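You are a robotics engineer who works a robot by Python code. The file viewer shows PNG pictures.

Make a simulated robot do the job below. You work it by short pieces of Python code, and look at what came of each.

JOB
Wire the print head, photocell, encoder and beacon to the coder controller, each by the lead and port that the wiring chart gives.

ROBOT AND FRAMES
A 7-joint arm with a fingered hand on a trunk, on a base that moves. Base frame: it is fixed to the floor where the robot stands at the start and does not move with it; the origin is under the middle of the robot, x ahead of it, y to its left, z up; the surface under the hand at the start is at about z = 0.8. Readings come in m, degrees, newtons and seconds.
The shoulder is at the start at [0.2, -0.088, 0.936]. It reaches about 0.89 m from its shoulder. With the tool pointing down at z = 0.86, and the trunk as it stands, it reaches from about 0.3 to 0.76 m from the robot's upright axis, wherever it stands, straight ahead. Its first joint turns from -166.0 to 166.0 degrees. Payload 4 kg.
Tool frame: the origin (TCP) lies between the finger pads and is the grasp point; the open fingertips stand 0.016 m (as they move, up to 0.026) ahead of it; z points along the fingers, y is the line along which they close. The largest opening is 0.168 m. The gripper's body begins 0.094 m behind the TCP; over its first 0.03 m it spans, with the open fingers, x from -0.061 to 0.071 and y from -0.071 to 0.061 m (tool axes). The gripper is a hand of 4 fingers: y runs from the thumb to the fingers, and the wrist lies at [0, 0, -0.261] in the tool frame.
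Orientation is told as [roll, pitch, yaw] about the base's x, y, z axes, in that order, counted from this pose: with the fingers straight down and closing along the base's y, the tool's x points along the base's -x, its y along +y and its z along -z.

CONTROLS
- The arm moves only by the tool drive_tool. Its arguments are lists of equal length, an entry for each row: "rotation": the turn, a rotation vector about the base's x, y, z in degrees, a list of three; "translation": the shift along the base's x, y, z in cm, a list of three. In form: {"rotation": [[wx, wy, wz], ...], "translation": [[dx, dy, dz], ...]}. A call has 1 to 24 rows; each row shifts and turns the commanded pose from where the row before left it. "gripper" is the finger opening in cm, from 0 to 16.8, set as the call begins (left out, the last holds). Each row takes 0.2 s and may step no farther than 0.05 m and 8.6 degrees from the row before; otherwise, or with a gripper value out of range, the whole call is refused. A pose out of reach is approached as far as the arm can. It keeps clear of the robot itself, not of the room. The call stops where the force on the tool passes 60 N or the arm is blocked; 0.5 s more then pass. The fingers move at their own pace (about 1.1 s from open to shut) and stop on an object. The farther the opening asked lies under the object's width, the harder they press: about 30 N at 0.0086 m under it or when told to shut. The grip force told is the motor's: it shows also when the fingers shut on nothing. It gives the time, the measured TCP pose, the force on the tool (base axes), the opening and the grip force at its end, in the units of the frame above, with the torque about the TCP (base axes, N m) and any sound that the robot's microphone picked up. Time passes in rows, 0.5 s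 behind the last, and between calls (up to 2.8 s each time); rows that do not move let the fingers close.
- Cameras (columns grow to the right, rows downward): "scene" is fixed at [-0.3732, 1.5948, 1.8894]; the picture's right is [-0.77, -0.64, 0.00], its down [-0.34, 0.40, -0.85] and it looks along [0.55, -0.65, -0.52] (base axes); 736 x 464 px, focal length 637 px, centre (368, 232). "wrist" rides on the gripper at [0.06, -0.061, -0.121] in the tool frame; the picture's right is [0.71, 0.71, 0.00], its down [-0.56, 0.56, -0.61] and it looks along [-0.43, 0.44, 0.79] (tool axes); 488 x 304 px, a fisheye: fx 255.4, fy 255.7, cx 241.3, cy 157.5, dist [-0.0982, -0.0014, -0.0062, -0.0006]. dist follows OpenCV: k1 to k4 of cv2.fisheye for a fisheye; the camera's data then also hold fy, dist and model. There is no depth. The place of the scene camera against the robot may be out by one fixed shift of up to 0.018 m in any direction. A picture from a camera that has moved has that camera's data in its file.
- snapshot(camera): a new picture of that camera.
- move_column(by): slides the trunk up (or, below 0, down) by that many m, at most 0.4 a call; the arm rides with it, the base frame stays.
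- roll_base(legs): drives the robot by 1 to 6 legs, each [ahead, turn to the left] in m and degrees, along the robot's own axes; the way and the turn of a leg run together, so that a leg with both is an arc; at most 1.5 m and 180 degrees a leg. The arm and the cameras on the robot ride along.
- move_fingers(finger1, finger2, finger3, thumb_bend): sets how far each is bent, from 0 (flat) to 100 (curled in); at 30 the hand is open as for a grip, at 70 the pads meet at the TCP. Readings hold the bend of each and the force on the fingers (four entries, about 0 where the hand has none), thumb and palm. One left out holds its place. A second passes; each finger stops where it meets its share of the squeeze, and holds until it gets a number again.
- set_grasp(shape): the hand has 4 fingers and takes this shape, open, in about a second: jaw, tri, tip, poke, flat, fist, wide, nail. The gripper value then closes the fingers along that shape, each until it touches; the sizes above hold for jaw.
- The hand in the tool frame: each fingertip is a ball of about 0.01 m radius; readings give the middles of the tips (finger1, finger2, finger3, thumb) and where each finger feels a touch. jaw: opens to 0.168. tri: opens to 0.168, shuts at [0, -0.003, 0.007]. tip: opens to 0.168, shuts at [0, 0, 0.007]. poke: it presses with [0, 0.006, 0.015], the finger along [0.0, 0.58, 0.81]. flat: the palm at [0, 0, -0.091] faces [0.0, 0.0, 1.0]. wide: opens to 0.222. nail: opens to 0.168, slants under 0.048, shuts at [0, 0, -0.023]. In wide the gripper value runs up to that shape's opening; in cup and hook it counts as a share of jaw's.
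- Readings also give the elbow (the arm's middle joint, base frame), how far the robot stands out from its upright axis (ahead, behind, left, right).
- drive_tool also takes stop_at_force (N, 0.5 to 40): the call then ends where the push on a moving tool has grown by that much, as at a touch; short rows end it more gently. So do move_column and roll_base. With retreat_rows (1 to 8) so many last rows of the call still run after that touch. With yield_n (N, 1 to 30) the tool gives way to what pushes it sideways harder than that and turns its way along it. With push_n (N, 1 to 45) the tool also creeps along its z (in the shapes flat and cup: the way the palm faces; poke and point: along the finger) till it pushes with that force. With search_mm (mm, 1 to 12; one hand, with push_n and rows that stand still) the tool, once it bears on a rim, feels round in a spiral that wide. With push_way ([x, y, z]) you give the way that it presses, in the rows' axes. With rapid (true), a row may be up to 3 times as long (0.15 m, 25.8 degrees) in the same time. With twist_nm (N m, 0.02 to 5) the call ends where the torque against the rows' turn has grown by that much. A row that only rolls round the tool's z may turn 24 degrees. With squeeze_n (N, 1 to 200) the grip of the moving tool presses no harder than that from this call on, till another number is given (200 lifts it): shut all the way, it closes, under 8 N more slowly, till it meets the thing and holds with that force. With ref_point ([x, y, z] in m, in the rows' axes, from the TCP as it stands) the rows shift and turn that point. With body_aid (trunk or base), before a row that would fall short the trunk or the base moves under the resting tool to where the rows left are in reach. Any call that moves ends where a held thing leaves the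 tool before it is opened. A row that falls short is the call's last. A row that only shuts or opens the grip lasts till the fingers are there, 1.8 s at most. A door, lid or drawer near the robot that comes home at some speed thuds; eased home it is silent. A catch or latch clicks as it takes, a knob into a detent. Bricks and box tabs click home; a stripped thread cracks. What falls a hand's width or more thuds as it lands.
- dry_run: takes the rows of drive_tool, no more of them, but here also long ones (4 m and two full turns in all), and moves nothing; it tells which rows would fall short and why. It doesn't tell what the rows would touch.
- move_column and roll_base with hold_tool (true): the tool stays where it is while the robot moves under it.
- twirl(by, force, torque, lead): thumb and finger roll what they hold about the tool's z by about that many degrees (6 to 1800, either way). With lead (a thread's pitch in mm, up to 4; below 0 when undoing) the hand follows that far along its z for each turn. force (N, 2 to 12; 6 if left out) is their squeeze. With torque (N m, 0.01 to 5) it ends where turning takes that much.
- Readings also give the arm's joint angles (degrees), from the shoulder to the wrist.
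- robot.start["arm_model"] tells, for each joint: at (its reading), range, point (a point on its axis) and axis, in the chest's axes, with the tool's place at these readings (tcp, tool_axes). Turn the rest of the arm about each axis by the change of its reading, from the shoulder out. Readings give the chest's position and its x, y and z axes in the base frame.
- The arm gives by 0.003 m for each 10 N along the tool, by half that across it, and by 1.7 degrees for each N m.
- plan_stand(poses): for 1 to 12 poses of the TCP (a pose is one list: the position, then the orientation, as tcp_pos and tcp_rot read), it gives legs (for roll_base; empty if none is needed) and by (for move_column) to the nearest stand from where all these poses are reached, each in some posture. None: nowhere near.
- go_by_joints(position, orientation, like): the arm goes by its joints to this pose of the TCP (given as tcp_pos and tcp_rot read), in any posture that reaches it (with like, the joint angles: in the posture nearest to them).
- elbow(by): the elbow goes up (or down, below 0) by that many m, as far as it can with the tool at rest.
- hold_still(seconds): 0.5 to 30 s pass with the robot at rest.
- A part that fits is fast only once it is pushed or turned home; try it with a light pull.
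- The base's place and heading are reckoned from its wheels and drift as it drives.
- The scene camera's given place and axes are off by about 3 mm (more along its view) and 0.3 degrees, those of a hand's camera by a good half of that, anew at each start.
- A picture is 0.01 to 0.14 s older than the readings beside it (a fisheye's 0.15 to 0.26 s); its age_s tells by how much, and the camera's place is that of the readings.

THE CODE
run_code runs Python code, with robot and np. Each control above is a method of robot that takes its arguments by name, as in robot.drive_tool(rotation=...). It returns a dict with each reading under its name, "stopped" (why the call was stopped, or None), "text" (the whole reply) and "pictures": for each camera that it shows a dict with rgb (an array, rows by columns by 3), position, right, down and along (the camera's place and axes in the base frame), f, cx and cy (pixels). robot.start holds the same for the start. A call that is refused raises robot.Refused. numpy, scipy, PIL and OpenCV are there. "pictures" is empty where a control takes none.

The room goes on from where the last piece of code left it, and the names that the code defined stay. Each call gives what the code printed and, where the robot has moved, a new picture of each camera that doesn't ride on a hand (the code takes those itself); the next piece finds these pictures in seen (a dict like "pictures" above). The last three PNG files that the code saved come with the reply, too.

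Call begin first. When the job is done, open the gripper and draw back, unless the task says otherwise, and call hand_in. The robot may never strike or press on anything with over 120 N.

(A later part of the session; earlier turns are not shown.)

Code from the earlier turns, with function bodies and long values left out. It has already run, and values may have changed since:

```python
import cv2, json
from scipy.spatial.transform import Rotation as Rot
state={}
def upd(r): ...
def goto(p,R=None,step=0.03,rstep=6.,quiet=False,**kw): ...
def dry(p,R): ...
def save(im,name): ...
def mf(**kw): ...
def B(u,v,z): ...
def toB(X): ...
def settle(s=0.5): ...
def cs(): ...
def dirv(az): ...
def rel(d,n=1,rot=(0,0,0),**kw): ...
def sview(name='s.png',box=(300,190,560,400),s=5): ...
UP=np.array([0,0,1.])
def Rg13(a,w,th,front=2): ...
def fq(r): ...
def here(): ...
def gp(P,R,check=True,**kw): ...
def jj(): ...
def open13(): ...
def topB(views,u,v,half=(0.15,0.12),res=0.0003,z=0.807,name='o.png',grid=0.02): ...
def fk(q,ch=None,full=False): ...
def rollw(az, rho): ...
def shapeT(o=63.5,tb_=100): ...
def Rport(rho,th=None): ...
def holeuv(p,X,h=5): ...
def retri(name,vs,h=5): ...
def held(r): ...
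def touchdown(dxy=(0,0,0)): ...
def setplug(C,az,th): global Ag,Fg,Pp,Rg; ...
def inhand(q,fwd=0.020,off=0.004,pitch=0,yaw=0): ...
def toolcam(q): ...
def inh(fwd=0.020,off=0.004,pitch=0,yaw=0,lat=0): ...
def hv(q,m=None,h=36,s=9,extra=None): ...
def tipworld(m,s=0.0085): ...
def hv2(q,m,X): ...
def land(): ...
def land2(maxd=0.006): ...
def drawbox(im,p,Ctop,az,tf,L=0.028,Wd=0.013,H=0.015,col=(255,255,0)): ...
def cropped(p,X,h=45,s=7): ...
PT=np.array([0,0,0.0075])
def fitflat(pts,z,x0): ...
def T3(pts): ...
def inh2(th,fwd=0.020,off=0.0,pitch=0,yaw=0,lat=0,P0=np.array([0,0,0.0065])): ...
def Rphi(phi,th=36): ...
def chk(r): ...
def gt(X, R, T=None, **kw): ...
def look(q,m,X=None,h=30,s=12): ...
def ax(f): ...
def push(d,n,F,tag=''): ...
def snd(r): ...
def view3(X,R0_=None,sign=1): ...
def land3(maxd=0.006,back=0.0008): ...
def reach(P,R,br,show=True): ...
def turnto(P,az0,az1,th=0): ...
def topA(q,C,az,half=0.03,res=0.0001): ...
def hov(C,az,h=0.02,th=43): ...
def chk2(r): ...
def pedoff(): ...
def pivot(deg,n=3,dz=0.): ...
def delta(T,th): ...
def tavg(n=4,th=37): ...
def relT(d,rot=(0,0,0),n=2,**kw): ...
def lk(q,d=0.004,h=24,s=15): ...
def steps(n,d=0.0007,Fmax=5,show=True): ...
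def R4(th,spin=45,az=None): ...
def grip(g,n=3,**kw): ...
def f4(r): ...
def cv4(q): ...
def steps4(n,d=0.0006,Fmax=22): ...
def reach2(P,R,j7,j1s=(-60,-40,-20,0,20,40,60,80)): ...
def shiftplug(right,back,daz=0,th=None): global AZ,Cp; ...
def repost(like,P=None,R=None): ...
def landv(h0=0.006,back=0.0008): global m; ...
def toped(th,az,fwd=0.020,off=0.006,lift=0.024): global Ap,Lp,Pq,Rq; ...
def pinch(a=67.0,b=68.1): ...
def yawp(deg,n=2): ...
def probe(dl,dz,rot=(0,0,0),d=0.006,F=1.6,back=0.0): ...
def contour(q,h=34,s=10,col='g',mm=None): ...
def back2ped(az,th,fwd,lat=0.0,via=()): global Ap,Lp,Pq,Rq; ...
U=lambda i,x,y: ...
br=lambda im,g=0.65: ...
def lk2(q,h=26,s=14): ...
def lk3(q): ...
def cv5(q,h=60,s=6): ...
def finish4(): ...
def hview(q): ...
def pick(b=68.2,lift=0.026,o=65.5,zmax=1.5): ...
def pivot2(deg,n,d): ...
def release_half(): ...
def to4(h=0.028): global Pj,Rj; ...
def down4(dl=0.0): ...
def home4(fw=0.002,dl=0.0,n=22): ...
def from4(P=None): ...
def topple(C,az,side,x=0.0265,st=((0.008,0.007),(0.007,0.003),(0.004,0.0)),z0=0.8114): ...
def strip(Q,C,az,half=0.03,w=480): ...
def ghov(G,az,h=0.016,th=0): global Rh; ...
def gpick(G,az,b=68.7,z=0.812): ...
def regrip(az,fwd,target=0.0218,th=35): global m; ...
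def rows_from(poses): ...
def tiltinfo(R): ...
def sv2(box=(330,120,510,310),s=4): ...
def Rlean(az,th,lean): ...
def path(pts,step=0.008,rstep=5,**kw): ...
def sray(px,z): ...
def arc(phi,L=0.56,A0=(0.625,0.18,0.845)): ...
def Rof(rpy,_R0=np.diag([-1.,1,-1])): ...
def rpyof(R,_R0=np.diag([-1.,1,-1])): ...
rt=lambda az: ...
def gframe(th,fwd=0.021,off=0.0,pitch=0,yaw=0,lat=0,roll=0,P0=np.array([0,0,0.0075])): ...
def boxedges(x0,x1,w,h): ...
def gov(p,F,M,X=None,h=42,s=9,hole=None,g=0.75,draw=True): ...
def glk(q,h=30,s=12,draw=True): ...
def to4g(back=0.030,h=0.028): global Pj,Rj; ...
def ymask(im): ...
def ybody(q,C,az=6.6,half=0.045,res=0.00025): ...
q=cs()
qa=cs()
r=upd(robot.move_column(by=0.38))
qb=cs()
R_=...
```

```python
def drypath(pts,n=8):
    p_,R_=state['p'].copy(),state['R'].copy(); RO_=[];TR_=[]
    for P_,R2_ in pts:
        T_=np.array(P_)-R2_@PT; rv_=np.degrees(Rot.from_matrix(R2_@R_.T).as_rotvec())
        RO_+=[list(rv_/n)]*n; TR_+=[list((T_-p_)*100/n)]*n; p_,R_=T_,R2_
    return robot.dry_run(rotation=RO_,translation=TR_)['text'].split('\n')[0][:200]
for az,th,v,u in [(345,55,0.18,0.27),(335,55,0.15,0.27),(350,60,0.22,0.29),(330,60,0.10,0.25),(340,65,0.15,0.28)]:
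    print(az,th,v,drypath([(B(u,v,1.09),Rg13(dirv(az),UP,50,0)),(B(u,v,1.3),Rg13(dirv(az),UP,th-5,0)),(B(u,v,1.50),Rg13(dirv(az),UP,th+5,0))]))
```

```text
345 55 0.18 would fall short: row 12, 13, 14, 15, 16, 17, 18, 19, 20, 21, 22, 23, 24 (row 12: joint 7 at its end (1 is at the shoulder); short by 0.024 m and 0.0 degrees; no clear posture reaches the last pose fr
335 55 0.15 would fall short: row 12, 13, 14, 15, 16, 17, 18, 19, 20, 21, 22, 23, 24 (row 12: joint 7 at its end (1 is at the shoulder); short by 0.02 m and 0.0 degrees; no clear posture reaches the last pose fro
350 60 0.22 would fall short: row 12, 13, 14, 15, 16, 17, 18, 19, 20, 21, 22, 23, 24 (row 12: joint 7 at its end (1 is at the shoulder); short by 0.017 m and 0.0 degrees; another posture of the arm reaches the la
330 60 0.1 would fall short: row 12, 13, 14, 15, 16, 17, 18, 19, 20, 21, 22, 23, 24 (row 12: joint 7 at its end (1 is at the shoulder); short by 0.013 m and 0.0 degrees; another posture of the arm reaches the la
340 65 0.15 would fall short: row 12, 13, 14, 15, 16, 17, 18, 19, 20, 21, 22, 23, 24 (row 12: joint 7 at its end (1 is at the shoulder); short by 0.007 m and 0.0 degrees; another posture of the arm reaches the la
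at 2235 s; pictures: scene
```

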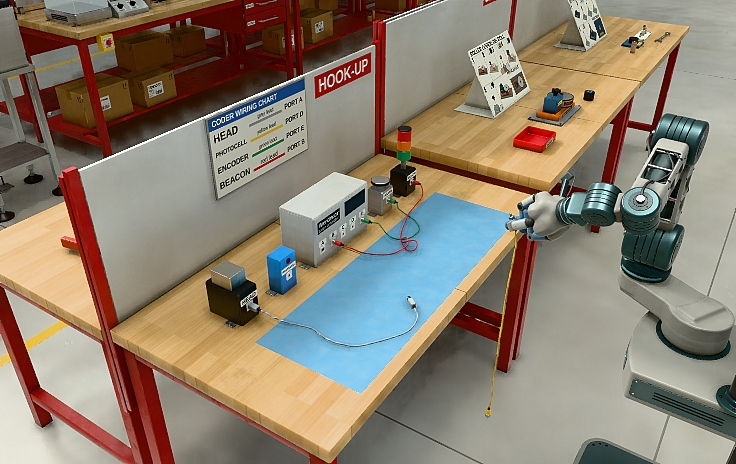

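```python
for az,v,u in [(325,0.22,0.27),(310,0.22,0.27),(335,0.25,0.28),(320,0.28,0.28)]:
    print(az,v,drypath([(B(u,v,1.10),Rlean(az,10,35)),(B(u,v,1.3),Rlean(az,5,45)),(B(u,v,1.51),Rlean(az,0,66))]))
```

```text
325 0.22 would fall short: row 16, 17, 18, 19, 20, 21, 22, 23, 24 (row 16: joint 7 at its end (1 is at the shoulder); short by 0.021 m and 1.0 degrees; another posture of the arm reaches the last pose; with bo
310 0.22 would fall short: row 16, 17, 18, 19, 20, 21, 22, 23, 24 (row 16: joint 5 at its end (1 is at the shoulder); short by 0.015 m and 0.0 degrees; another posture of the arm reaches the last pose; with bo
335 0.25 would fall short: row 15, 16, 17, 18, 19, 20, 21, 22, 23, 24 (row 15: joint 7 at its end (1 is at the shoulder); short by 0.019 m and 1.0 degrees; another posture of the arm reaches the last pose; wit
320 0.28 would fall short: row 15, 16, 17, 18, 19, 20, 21, 22, 23, 24 (row 15: joint 5 at its end (1 is at the shoulder); short by 0.013 m and 0.0 degrees; another posture of the arm reaches the last pose; wit
at 2235 s; pictures: scene
```

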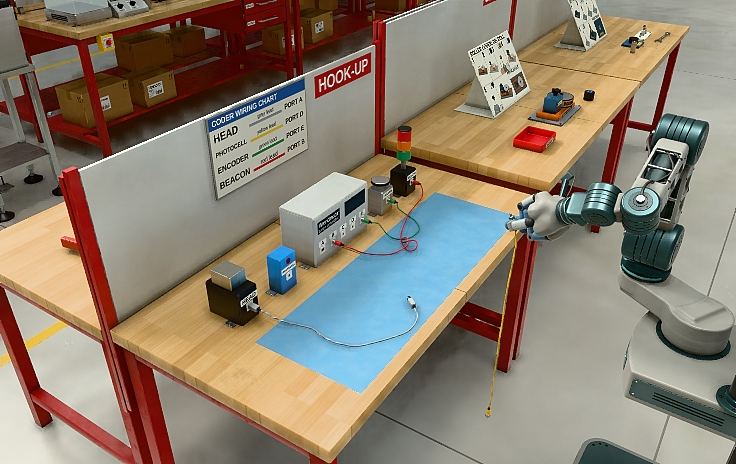

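```python
def jpath(qs,n=8):
    q_=np.array(state['r']['joint angles'],float); out=[]
    P0_,R0_=fk(q_); dP=state['p']-P0_
    for qt in qs:
        for t in np.linspace(0,1,n+1)[1:]:
            P_,R_=fk(q_+(np.array(qt)-q_)*t); out.append((P_+dP+R_@PT,R_))
        q_=np.array(qt,float)
    return out
def drypts(pts):
    p_,R_=state['p'].copy(),state['R'].copy(); RO_=[];TR_=[]
    for P_,R2_ in pts:
        T_=np.array(P_)-R2_@PT; RO_.append(list(np.degrees(Rot.from_matrix(R2_@R_.T).as_rotvec()))); TR_.append(list((T_-p_)*100)); p_,R_=T_,R2_
    return robot.dry_run(rotation=RO_,translation=TR_)['text'].split('\n')[0][:250]
qs=[[48,-62,-22,125,8,38,-140],[42,-45,-28,85,0,70,-130],[35,-37,-20,46,-3,92,-130]]
pp=jpath(qs)
for P_,R_ in pp[1::2]: print(np.round(toB(P_),3),'z',np.round(R_[:,2],2),'nose',np.round(-R_[:,1],2))
print(drypts(pp))
```

```text
[0.263 0.303 1.059] z [ 0.69 -0.17 -0.71] nose [ 0.66 -0.25  0.71]
[0.281 0.276 1.05 ] z [ 0.61 -0.08 -0.78] nose [ 0.72 -0.35  0.6 ]
[0.294 0.246 1.062] z [ 0.59  0.02 -0.8 ] nose [ 0.73 -0.43  0.53]
[0.298 0.21  1.089] z [ 0.62  0.11 -0.78] nose [ 0.72 -0.48  0.5 ]
[0.308 0.208 1.155] z [ 0.66  0.14 -0.74] nose [ 0.67 -0.55  0.5 ]
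[0.306 0.202 1.221] z [ 0.7   0.15 -0.69] nose [ 0.62 -0.61  0.5 ]
[0.292 0.194 1.284] z [ 0.75  0.14 -0.65] nose [ 0.57 -0.65  0.5 ]
[0.267 0.185 1.343] z [ 0.79  0.13 -0.6 ] nose [ 0.51 -0.69  0.51]
[0.258 0.188 1.382] z [ 0.81  0.14 -0.57] nose [ 0.49 -0.69  0.53]
[0.246 0.191 1.418] z [ 0.83  0.14 -0.54] nose [ 0.47 -0.68  0.56]
[0.23  0.194 1.449] z [ 0.85  0.13 -0.5 ] nose [ 0.45 -0.68  0.58]
[0.211 0.196 1.475] z [ 0.87  0.13 -0.47] nose [ 0.42 -0.68  0.6 ]
every row is in reach
at 2235 s; pictures: scene
```

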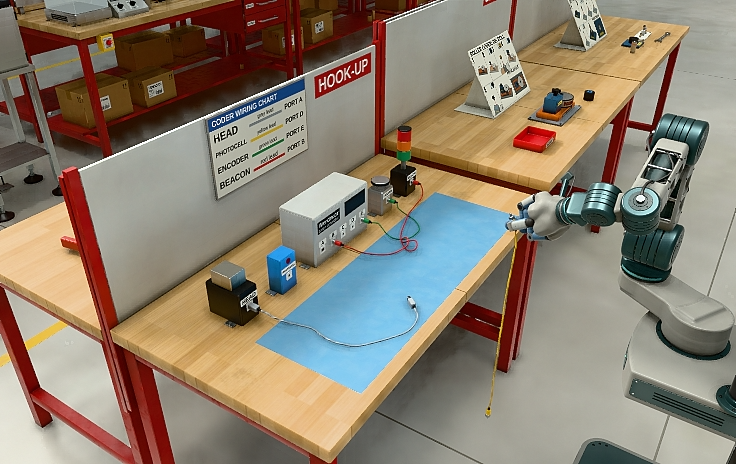

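```python
r=path(pp[:8],step=0.008,rstep=2); chk2(r); jj(); settle(1)
r=path(pp[8:16],step=0.012,rstep=2); chk2(r); jj()
r=path(pp[16:],step=0.010,rstep=2); chk2(r); jj(); settle(1); q=cs(); save(cv5(q),'c.png')
pp2=jpath([[35,-37,-21,42,-3,86,-130]],n=4)
for P_,R_ in pp2: print(np.round(toB(P_),3))
print(drypts(pp2))
```

```text
t=2240.7 f1=(15.2,6.5) f3=(-12.2,5.1) F=2.3,2.2 oth=0.1,0.0 grip=2.4 ext=[-0.3, 0.0, -0.6] touch=[0.0075, -0.0004, 0.0087],[-0.0046, -0.0007, 0.0079] 
J [59.2, -76.6, -15.2, 119.0, 10.5, 37.4, -138.9] elbow [-0.1609, 0.1082, 1.3322] pinchB [0.2992 0.2092 1.0905]
t=2247.3 f1=(14.3,6.0) f3=(-12.2,5.1) F=2.1,1.9 oth=0.0,0.0 grip=1.8 ext=[-0.3, -0.6, 0.1] touch=[0.0067, 0.0005, 0.0095],[-0.0048, -0.0008, 0.0092] 
J [33.5, -51.6, -29.0, 83.6, 37.1, 69.7, -156.1] elbow [-0.1688, 0.1369, 1.3169] pinchB [0.2652 0.186  1.3422]
stopped stopped in row 10: the held thing left the tool; the commanded pose is now the measured one
t=2249.8 f1=(13.8,7.4) f3=(-13.9,6.7) F=0.0,0.0 oth=0.1,0.0 grip=0.0 ext=[0.3, 0.3, -0.1] touch=None,None stopped in row 10: the held thing left the tool; the commanded pose is now the measured one
Traceback (most recent call last):
  File "code328", line 3, in <module>
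    r=path(pp[16:],step=0.010,rstep=2); chk2(r); jj(); settle(1); q=cs(); save(cv5(q),'c.png')
                                        ~~~~^^^
  File "code125", line 10, in chk2
    if min(r['finger forces'][0],r['finger forces'][2])<0.4: raise RuntimeError('grip lost')
                                                             ^^^^^^^^^^^^^^^^^^^^^^^^^^^^^^^
RuntimeError: grip lost
at 2250 s; pictures: scene
```

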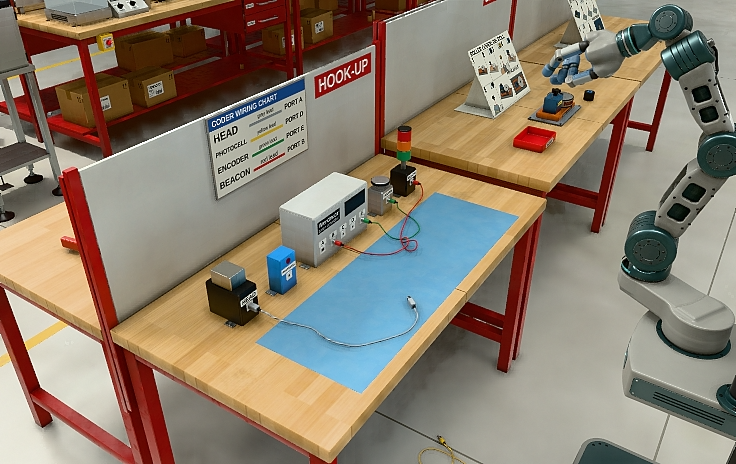

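```python
print([l for l in state['r']['text'].split('\n') if 'heard' in l]); jj()
sc=sview('s.png',box=(380,400,520,464),s=9); print(np.round(sray((441,439),0.007),3))
r=path([(B(0.22,0.20,1.2),Rlean(300,0,25)),(B(0.17,0.25,0.97),Rg13(dirv(280),UP,0,0))],step=0.04,rstep=7); jj()
upd(robot.move_column(by=-0.4)); upd(robot.move_column(by=-0.14)); jj()
gp(B(0.24,0.16,0.33),Rg13(dirv(270),UP,0,0)); settle(); qb=cs(); jj()
topB([qb],0.33,0.2,half=(0.35,0.3),res=0.0008,z=0.005,name='o.png',grid=0.05)
save(cv2.resize(qb['rgb'],None,fx=2,fy=2,interpolation=cv2.INTER_CUBIC),'w.png')
```

```text
['heard: thud, thud']
J [28.8, -36.5, -26.5, 68.0, 23.5, 80.5, -151.6] elbow [-0.1571, 0.1664, 1.3242] pinchB [0.2488 0.1909 1.4133]
[0.465 0.142 0.007]
J [29.7, -43.1, -16.3, 133.1, -0.1, 63.5, -79.6] elbow [-0.1127, 0.1758, 1.3348] pinchB [0.1705 0.2499 0.9693]
J [29.8, -43.3, -16.4, 133.0, -0.2, 63.6, -79.6] elbow [-0.1114, 0.1731, 0.793] pinchB [0.1703 0.249  0.4308]
J [36.4, -32.6, 10.8, 126.5, -0.4, 42.5, -87.2] elbow [-0.0024, 0.1732, 0.7855] pinchB [0.2391 0.1596 0.3298]
at 2263 s; pictures: scene, s.png, o.png, w.png
```

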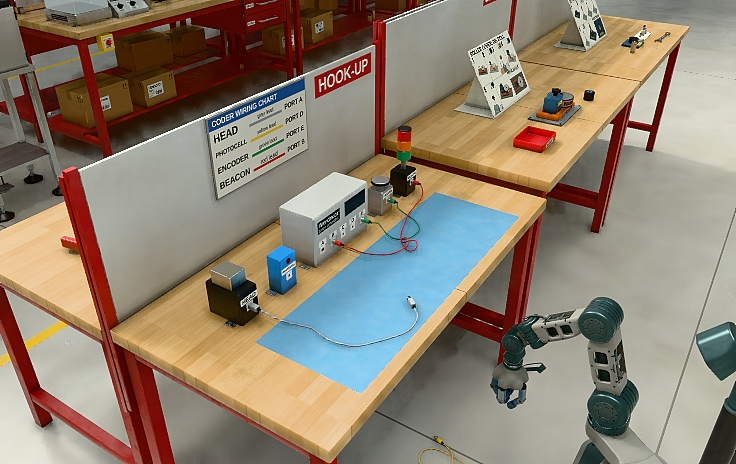

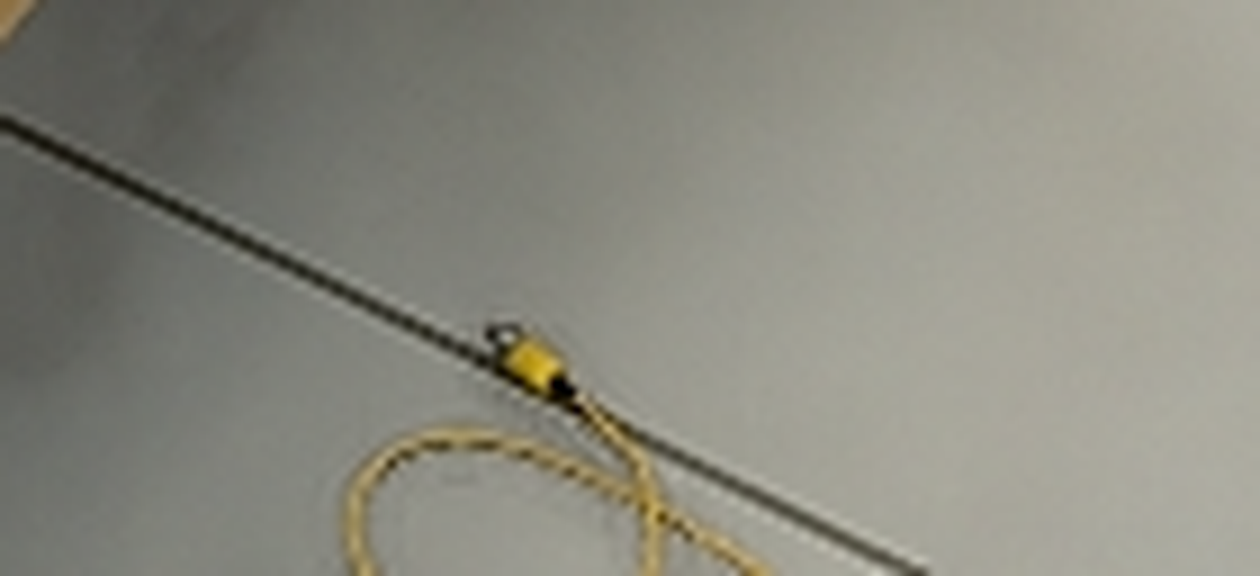

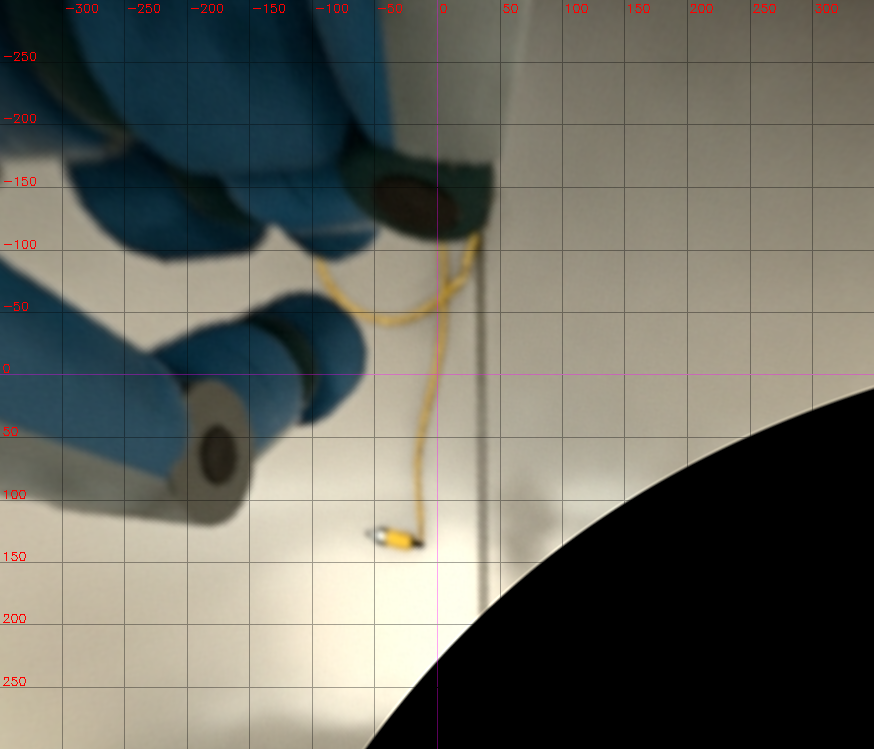

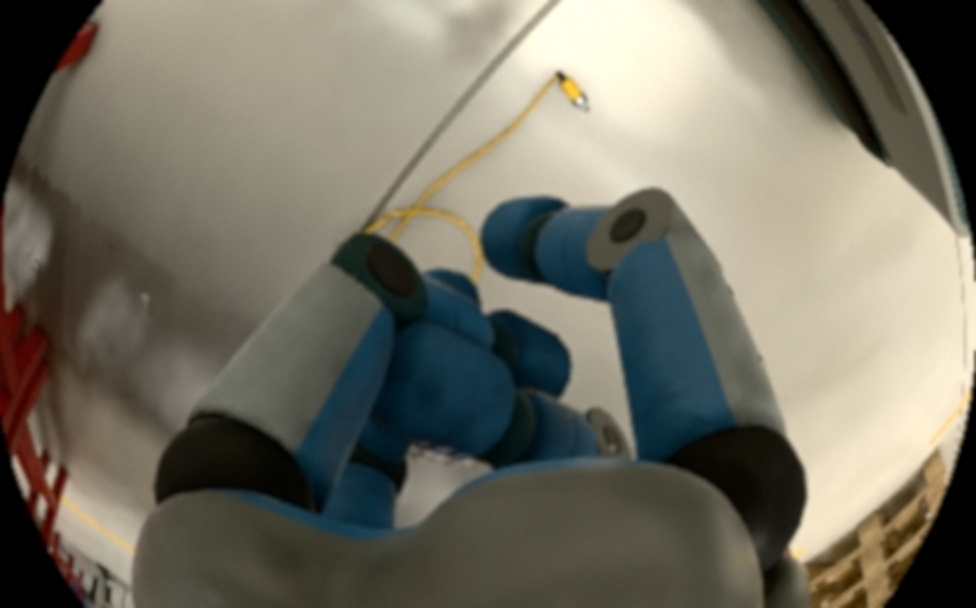

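```python
YF=B(0.199,0.233,0.007)
turnto(B(0.20,0.23,0.20),270,177)
open13(); r=upd(robot.set_grasp(shape='nail')); f4(r); r=grip(2.6,n=6); f4(r)
Rn=Rg13(dirv(177),UP,0,0)
goto(YF+[0,0,0.05],Rn,quiet=True); settle(); qa=cs(); f4(state['r']); print(toB(state['p']))
save(br(topA(qa,YF,177,0.05,0.000125)),'c.png'); save(cv2.resize(qa['rgb'],None,fx=2,fy=2,interpolation=cv2.INTER_CUBIC),'w.png')
```

```text
J [14.8, -14.1, 29.2, 141.9, 0.5, 8.7, 8.9] elbow [0.094, 0.2441, 0.7477] pinchB [0.2019 0.2293 0.1991]
t 2275.6 w 0.1674 g 0.0 F [0.0, 0.1, 0.0, 0.1, 0.1, 0.1] ext [ 0.16 -0.32 -0.6 ] tips [[122, -1, -12], [0, 94, 8], [-122, -1, -10], [0, -93, 6]] touch [] 
t 2278.9 w 0.026 g 0.1 F [0.0, 0.1, 0.0, 0.0, 0.1, 0.0] ext [0.07 0.1  0.01] tips [[125, -1, -13], [0, 23, -24], [-124, 0, -13], [-1, -22, -24]] touch [] 
t 2280.9 w 0.026 g 0.0 F [0.0, 0.0, 0.0, 0.1, 0.1, 0.1] ext [ 0.18 -0.33  0.04] tips [[125, -1, -13], [0, 23, -23], [-124, 0, -13], [-1, -22, -24]] touch [] 
[0.1973 0.2331 0.0562]
at 2281 s; pictures: scene, c.png, w.png
```

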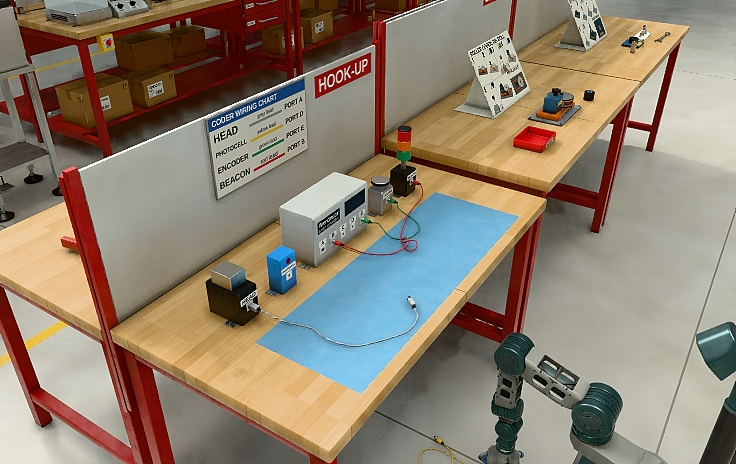

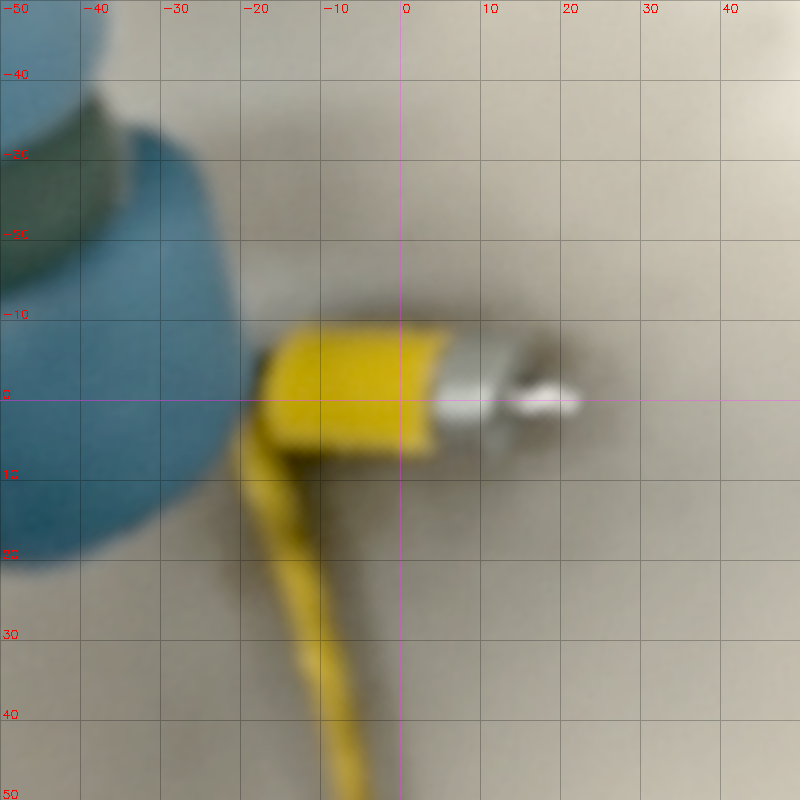

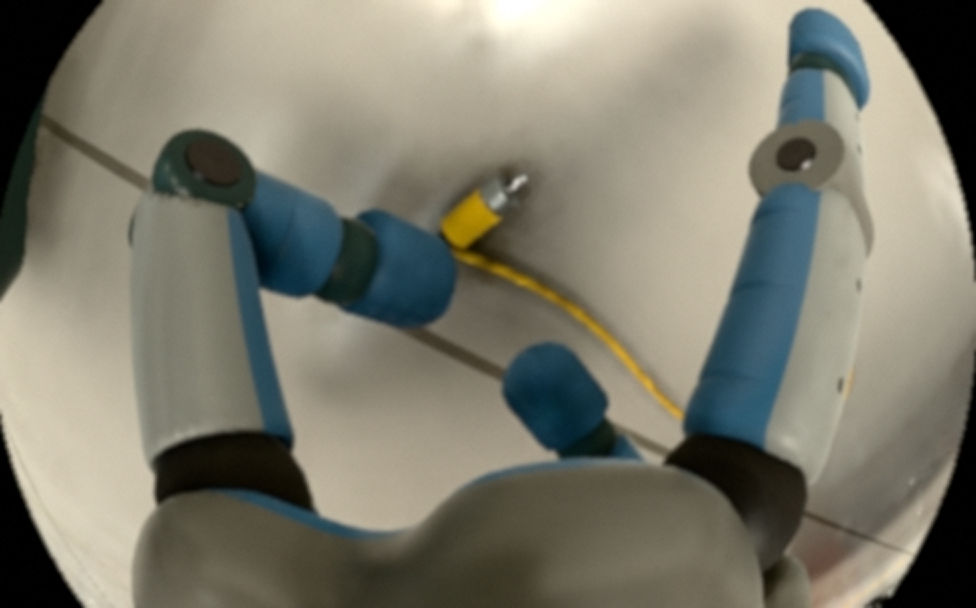

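```python
YF=YF+0.0013*dirv(177)-0.003*dirv(87); azf=84
rel([0,0,0.12],n=4); upd(robot.set_grasp(shape='jaw')); grip(6,squeeze_n=200); shapeT(65.3)
turnto(B(0.20,0.23,0.16),177,264)
Ag=dirv(azf+180); Rg=Rg13(Ag,UP,0,0); Pp=YF.copy(); Pp[2]=0.0105
gp(Pp+[0,0,0.06],Rg); settle(); qa=cs(); gp(Pp+[0,0,0.018],Rg,step=0.01); settle(); qb=cs(); jj()
save(br(np.hstack([topA(qa,YF,264,0.08,0.0002),topA(qb,YF,264,0.04,0.0001)])),'c.png')
```

```text
[65.0, 100.0, 65.0, 99.0] [0.0, 0.0, 0.0, 0.1, 0.0, 0.1] [[0.0195, -0.0001, 0.0077], [0.0001, -0.0188, -0.0552], [-0.0201, -0.0004, 0.0063], [0.0008, 0.0205, -0.0224]] 0.0258 0.1
J [27.0, -33.5, 40.0, 135.9, 0.1, 4.0, -70.7] elbow [0.1178, 0.2428, 0.7117] pinchB [0.2001 0.2297 0.1596]
J [26.4, -32.2, 71.1, 118.0, -0.2, -9.0, -71.8] elbow [0.1805, 0.2525, 0.5819] pinchB [0.199  0.2302 0.0263]
at 2302 s; pictures: scene, c.png
```

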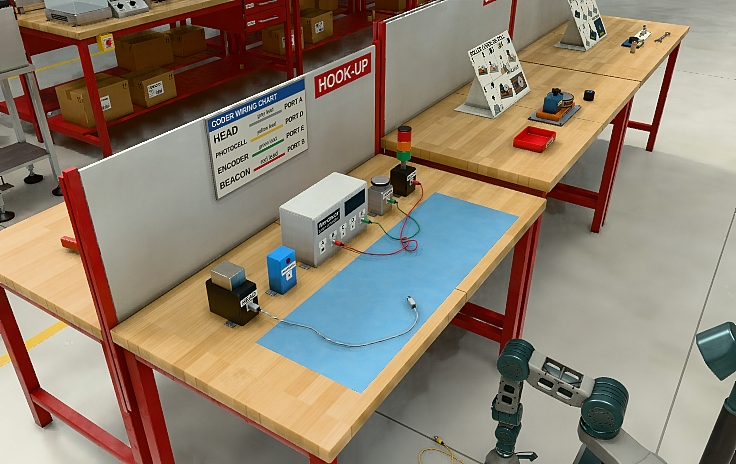

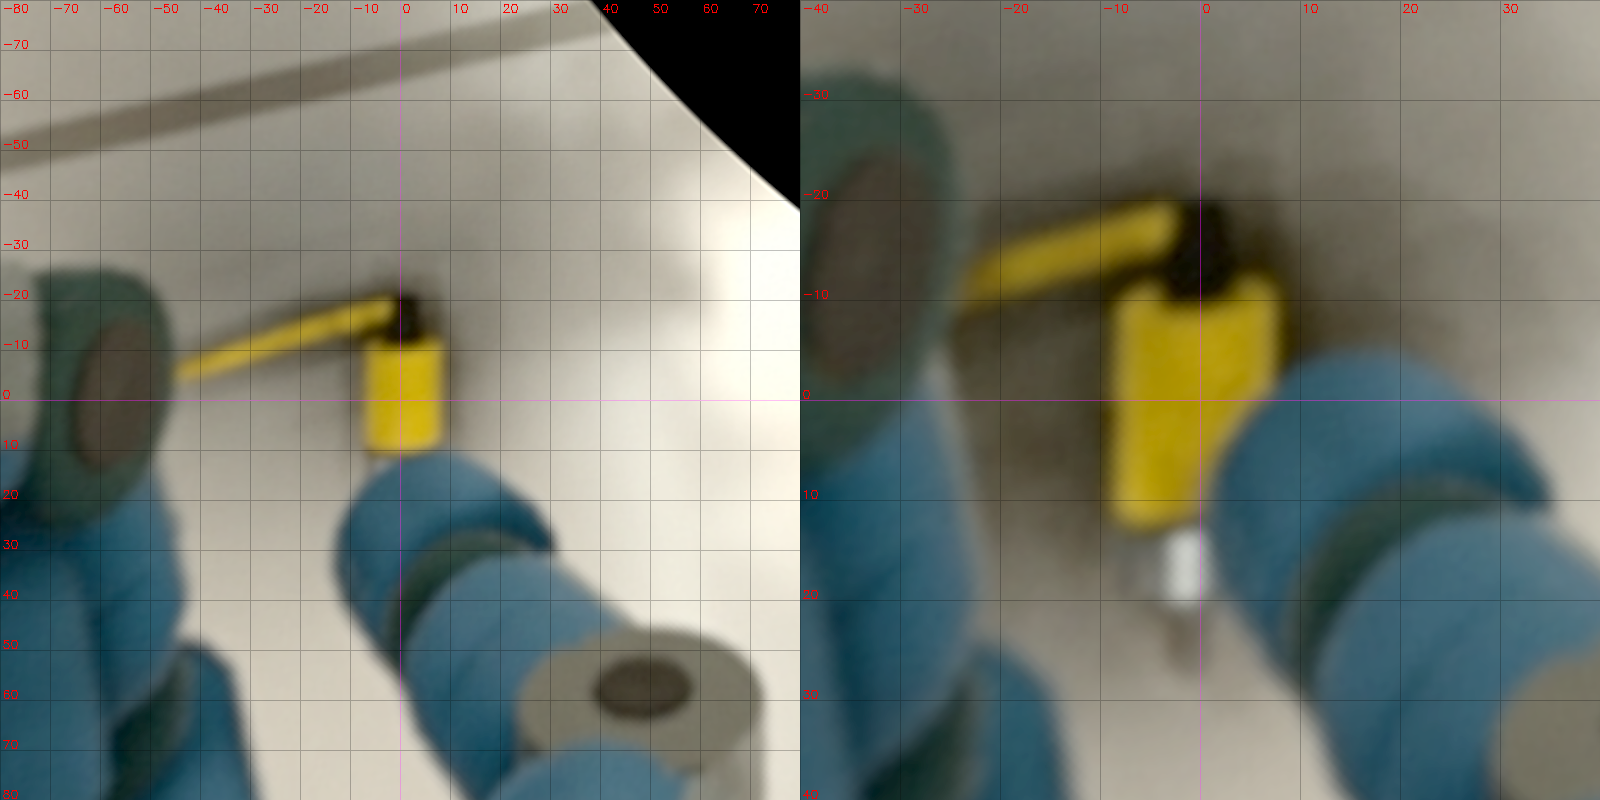

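```python
Pp=Pp-0.002*Ag-0.0005*rt(264)
gp(Pp+[0,0,0.014],Rg,step=0.005); r=rel([0,0,-0.009],n=9,stop_at_force=1.6); fq(r); land3(0.008,0.0005)
r=pinch(67.2,68.3); r=rel([0,0,0.004],n=2); chk2(r); r=rel([0,0,0.03],n=4); chk2(r)
r=path([(B(0.27,0.28,0.05),Rg13(dirv(235),UP,0,0)),(B(0.345,0.265,0.05),Rg13(dirv(200),UP,0,0))],step=0.012,rstep=5); chk2(r); settle(); qa=cs(); jj()
topB([qa],0.36,0.25,half=(0.12,0.12),res=0.0003,z=0.003,name='o.png')
save(cv2.resize(qa['rgb'],None,fx=2,fy=2,interpolation=cv2.INTER_CUBIC),'w.png')
sview('s.png',box=(380,400,520,464),s=9);
```

```text
t=2304.3 f1=(19.5,7.7) f3=(-20.1,7.4) F=0.1,0.1 oth=0.0,0.0 grip=0.1 ext=[-0.7, -1.0, 0.1] touch=None,None 
t=2307.9 f1=(19.5,7.7) f3=(-20.1,7.4) F=0.4,0.3 oth=0.1,0.0 grip=0.3 ext=[0.0, -0.1, -0.1] touch=[0.0205, -0.0014, 0.0178],None stopped in row 15: the force on the tool changed by as much as was asked; the commanded pose now lies on the row's line, as far along as the tool got
t=2308.6 f1=(19.5,7.7) f3=(-20.1,7.4) F=0.0,0.0 oth=0.0,0.1 grip=0.0 ext=[-0.1, 0.0, 0.3] touch=None,None 
landed [-0.3 -0.9  0.2]
t=2309.5 f1=(16.3,7.4) f3=(-16.2,6.8) F=0.0,0.0 oth=0.0,0.1 grip=0.0 ext=[-0.5, -0.3, -0.5] touch=None,None 
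t=2310.6 f1=(14.0,7.5) f3=(-13.8,6.6) F=3.3,3.2 oth=0.0,0.0 grip=3.3 ext=[-0.4, 0.0, 1.5] touch=[0.0076, 0.0005, 0.0089],[-0.0073, -0.0002, 0.0081] 
t=2311.3 f1=(14.0,7.5) f3=(-14.0,8.4) F=2.8,3.0 oth=0.0,0.1 grip=2.5 ext=[0.0, -0.6, -0.1] touch=[0.0071, 0.0003, 0.0094],[-0.007, 0.0005, 0.0088] 
t=2312.5 f1=(14.0,7.5) f3=(-14.0,8.4) F=2.7,3.0 oth=0.1,0.0 grip=2.9 ext=[-0.6, -0.6, 0.2] touch=[0.007, -0.0002, 0.0088],[-0.0065, -0.0005, 0.0095] 
t=2315.8 f1=(14.0,7.5) f3=(-14.0,8.4) F=2.9,2.8 oth=0.0,0.0 grip=3.0 ext=[0.1, 0.5, -0.3] touch=[0.0067, 0.0001, 0.0087],[-0.0059, 0.0001, 0.0101] 
J [10.3, -13.0, 71.8, 90.6, 0.1, 17.5, -11.0] elbow [0.1919, 0.2871, 0.5813] pinchB [0.3465 0.266  0.0511]
at 2316 s; pictures: scene, o.png, w.png, s.png
```

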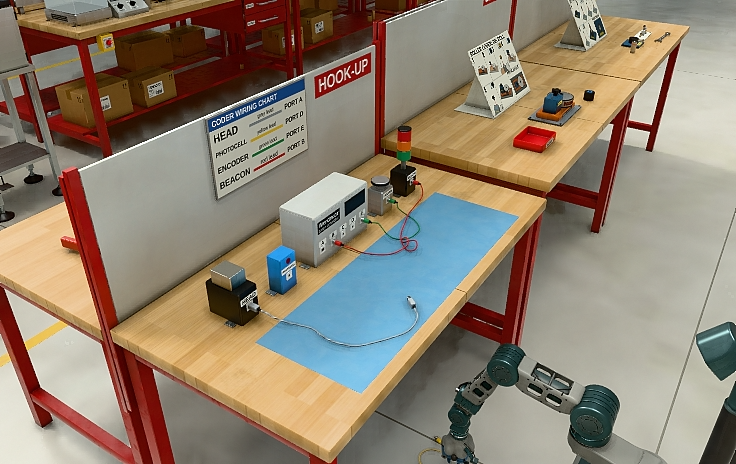

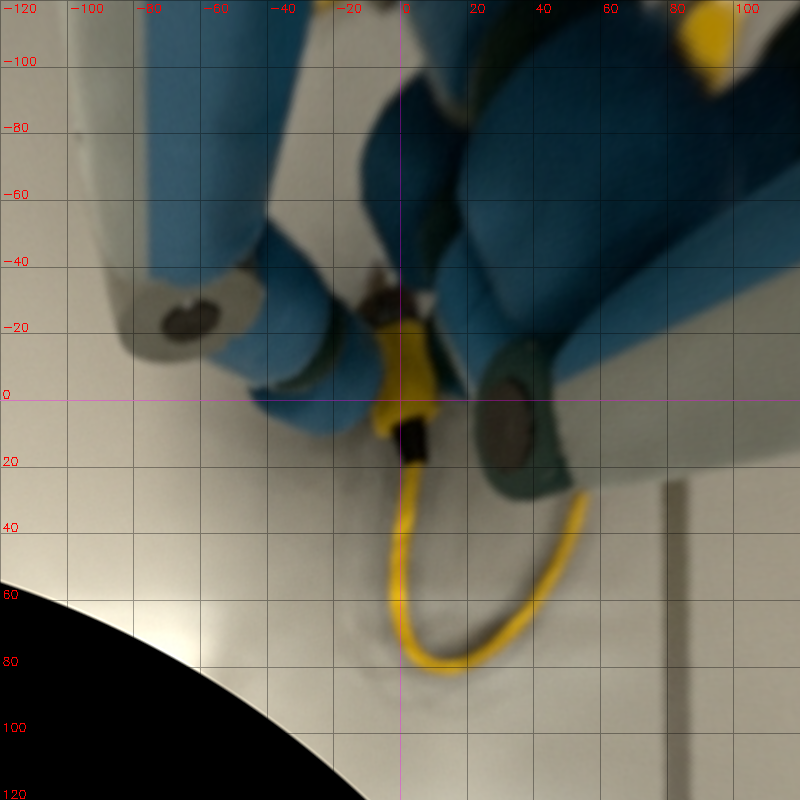

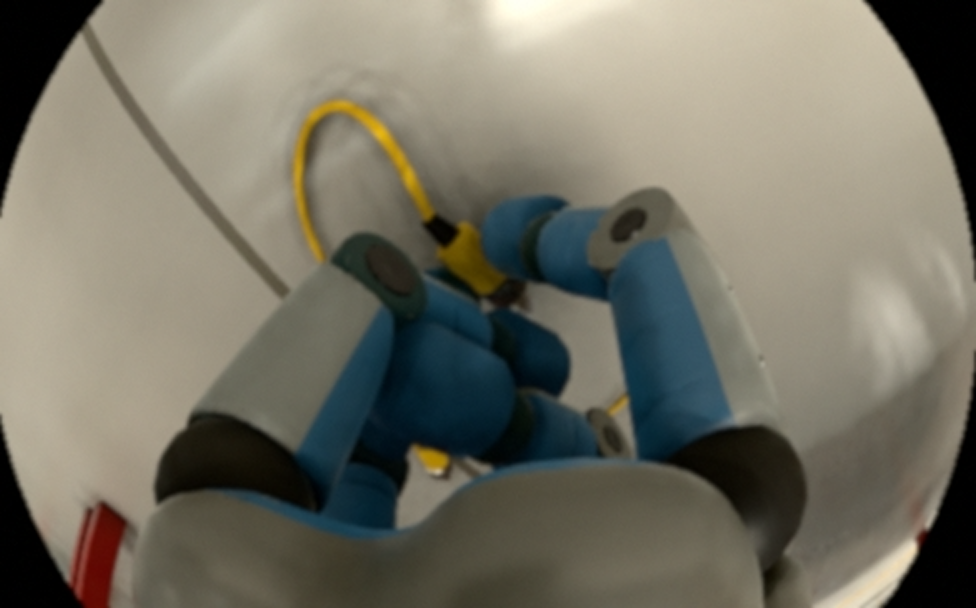

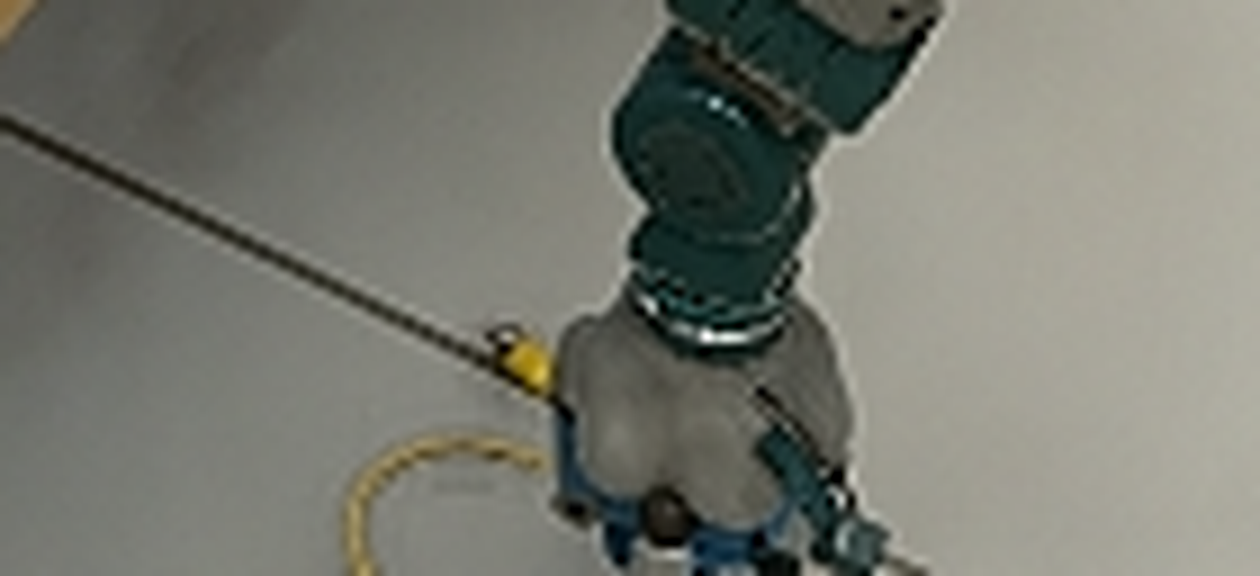

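```python
Rg=Rg13(dirv(190),UP,0,0)
r=path([(B(0.40,0.245,0.04),Rg)],step=0.01); chk2(r); settle(); qa=cs()
topB([qa],0.37,0.24,half=(0.07,0.07),res=0.00018,z=0.0025,name='o.png',grid=0.01)
```

```text
t=2317.8 f1=(14.0,7.5) f3=(-14.0,8.4) F=2.8,2.8 oth=0.1,0.1 grip=2.6 ext=[0.4, 0.1, 0.2] touch=[0.0068, -0.0004, 0.0091],[-0.0071, 0.0, 0.0099]
at 2318 s; pictures: scene, o.png
```

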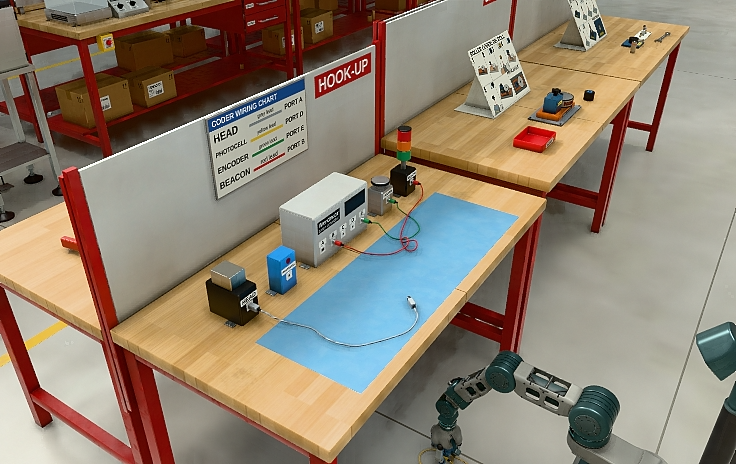

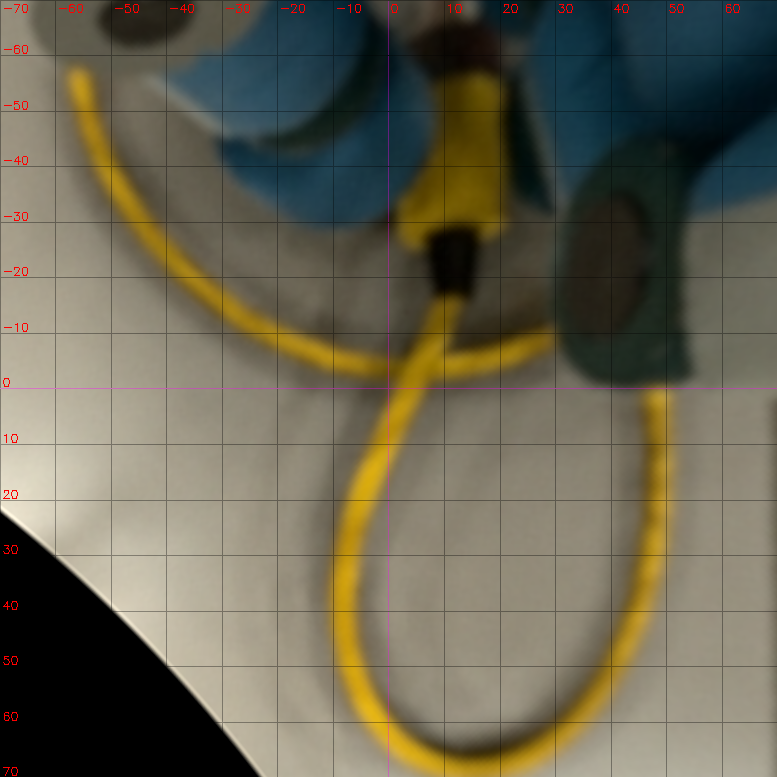

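```python
Ag=dirv(190); Pp=B(0.360,0.238,0.0105)
chk2(gp(Pp+[0,0,0.016],Rg,step=0.008)); r=rel([0,0,-0.0125],n=12,stop_at_force=1.2); fq(r); print(np.round((here()-Pp)*1000,1)); qa=cs()
r=mf(finger1=67.0,finger3=67.0); fq(r); land3(0.006,0.0004); qb=cs()
r=mf(finger1=68.3,finger3=68.3); fq(r); r=rel([0,0,0.004],n=2); fq(r); tavg(3,0); qc=cs()
save(np.hstack([cv5(x,h=50,s=5) for x in (qa,qb,qc)]),'c.png')
```

```text
t=2319.8 f1=(14.0,7.5) f3=(-14.0,8.4) F=2.8,2.7 oth=0.1,0.0 grip=2.9 ext=[0.7, 0.1, -0.6] touch=[0.007, -0.0001, 0.0088],[-0.0073, 0.0, 0.01] 
t=2322.5 f1=(14.0,7.5) f3=(-14.0,8.4) F=3.0,2.9 oth=0.1,0.0 grip=2.9 ext=[-0.5, -0.1, 1.3] touch=[0.0074, -0.0004, 0.0093],[-0.0068, 0.0, 0.0098] 
[-2.2  1.2  3.5]
t=2323.3 f1=(13.3,6.7) f3=(-14.9,7.3) F=1.4,1.3 oth=0.0,0.0 grip=1.2 ext=[0.3, -0.1, -0.1] touch=[0.0061, 0.0006, 0.0091],[-0.0078, -0.0007, 0.0104] 
t=2325.3 f1=(13.3,6.7) f3=(-16.3,7.0) F=1.7,1.8 oth=0.0,0.1 grip=2.2 ext=[-0.8, -1.0, 0.6] touch=[0.0046, -0.0003, 0.0094],[-0.0076, 0.0007, 0.0093] stopped in row 7: the force on the tool changed by as much as was asked; the commanded pose now lies on the row's line, as far along as the tool got
t=2326.4 f1=(13.3,6.7) f3=(-16.3,7.0) F=1.9,1.9 oth=0.0,0.0 grip=1.5 ext=[-1.2, -0.9, 0.9] touch=[0.0046, -0.0006, 0.0095],[-0.0082, 0.0008, 0.0087] 
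t=2326.7 f1=(13.3,6.7) f3=(-16.3,7.0) F=1.7,1.9 oth=0.1,0.0 grip=1.7 ext=[-0.9, -0.4, 1.2] touch=[0.0054, 0.0, 0.0093],[-0.0076, 0.0013, 0.009] 
landed [ 1.6 -2.2  4.3]
t=2327.6 f1=(15.8,7.6) f3=(-11.6,7.7) F=2.4,2.2 oth=0.1,0.0 grip=2.6 ext=[-0.4, 1.3, 0.2] touch=[0.0085, 0.0003, 0.0087],[-0.0042, -0.0006, 0.0084] 
t=2328.4 f1=(15.8,7.6) f3=(-13.6,7.0) F=2.3,2.3 oth=0.1,0.0 grip=2.1 ext=[-0.8, -0.3, -0.5] touch=[0.008, 0.0, 0.0081],[-0.004, -0.0002, 0.0088] 
t=2330.4 f1=(15.8,7.6) f3=(-13.6,7.0) F=2.3,2.4 oth=0.0,0.0 grip=2.3 ext=[0.5, 0.3, 0.8] touch=[0.008, 0.0, 0.0086],[-0.0047, 0.0003, 0.0084] 
touch mean [ 7.87  0.27  8.47 -5.07 -0.17  8.7 ] tipz 7.3 shallow~ 2.2
at 2331 s; pictures: scene, c.png
```

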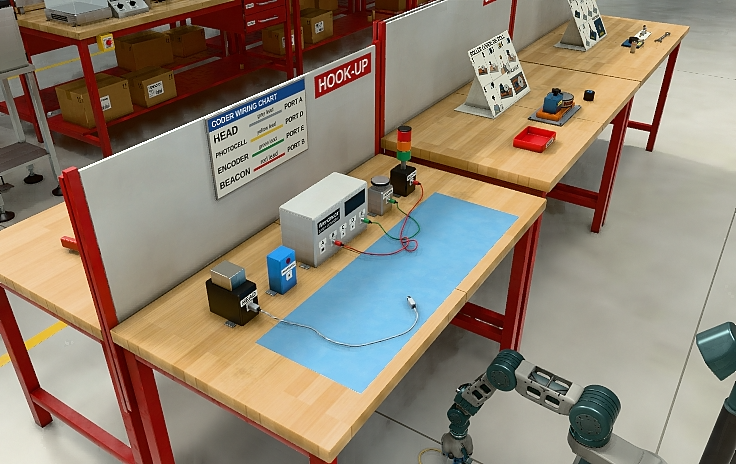

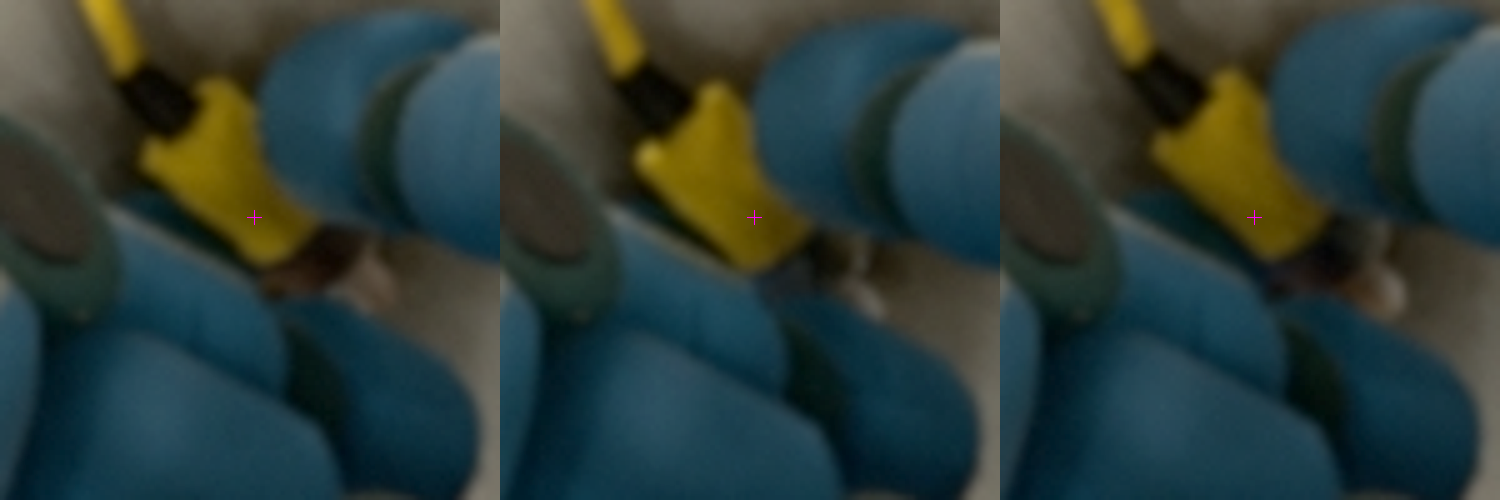

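```python
r=rel([0,0,-0.006],n=10,stop_at_force=1.2); fq(r); print(np.round((here()-Pp)*1000,1))
r=mf(finger1=66.3,finger3=66.3); fq(r); qa=cs(); land3(0.007,0.0004); qb=cs()
r=mf(finger1=67.2,finger3=67.2); fq(r); r=mf(finger1=68.3,finger3=68.3); fq(r); r=rel([0,0,0.004],n=2); fq(r); tavg(3,0); qc=cs()
save(np.hstack([cv5(x,h=50,s=5) for x in (qa,qb,qc)]),'c.png')
```

```text
t=2334.7 f1=(15.8,7.6) f3=(-13.6,7.0) F=2.5,2.4 oth=0.0,0.0 grip=3.0 ext=[0.3, -0.5, 0.7] touch=[0.0077, 0.0002, 0.0078],[-0.0048, -0.0007, 0.0082] 
[-0.3  1.5  1. ]
t=2335.6 f1=(18.6,7.1) f3=(-18.2,5.4) F=0.1,0.0 oth=0.1,0.1 grip=0.1 ext=[-0.4, 0.3, 0.3] touch=None,None 
t=2337.1 f1=(18.1,7.2) f3=(-16.9,7.7) F=0.3,1.5 oth=0.0,0.1 grip=0.9 ext=[-1.2, -0.9, 1.3] touch=None,[-0.0178, -0.0008, 0.0179] stopped in row 4: the force on the tool changed by as much as was asked; the commanded pose now lies on the row's line, as far along as the tool got
t=2338.3 f1=(18.1,7.2) f3=(-18.3,6.8) F=0.2,0.7 oth=0.1,0.0 grip=0.5 ext=[0.0, 0.6, 1.2] touch=None,[-0.0192, -0.0014, 0.0175] 
t=2338.8 f1=(18.1,7.2) f3=(-17.1,7.0) F=0.2,0.1 oth=0.0,0.1 grip=0.1 ext=[0.4, 0.6, 0.5] touch=None,None 
landed [-0.5 -0.5 -0.4]
t=2340.0 f1=(15.9,7.4) f3=(-16.3,6.8) F=0.1,0.1 oth=0.0,0.0 grip=0.4 ext=[-0.2, 0.2, 0.0] touch=None,None 
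t=2341.3 f1=(12.9,6.6) f3=(-14.9,7.0) F=3.3,3.0 oth=0.0,0.0 grip=3.6 ext=[0.0, -0.1, 1.0] touch=[0.0056, -0.0005, 0.0096],[-0.0069, 0.0006, 0.0082] 
t=2342.1 f1=(13.2,6.2) f3=(-14.9,7.0) F=2.4,2.6 oth=0.0,0.1 grip=2.9 ext=[1.2, 0.2, -0.7] touch=[0.0057, -0.0001, 0.0082],[-0.008, 0.0002, 0.0089] 
t=2343.6 f1=(13.2,6.2) f3=(-14.9,7.0) F=2.4,2.6 oth=0.0,0.1 grip=2.1 ext=[0.2, 0.7, 0.6] touch=[0.0066, 0.0001, 0.0091],[-0.0081, 0.0003, 0.0089] 
touch mean [ 6.2   0.1   8.87 -7.93  0.1   9.27] tipz 6.6 shallow~ 4.2
at 2344 s; pictures: scene, c.png
```

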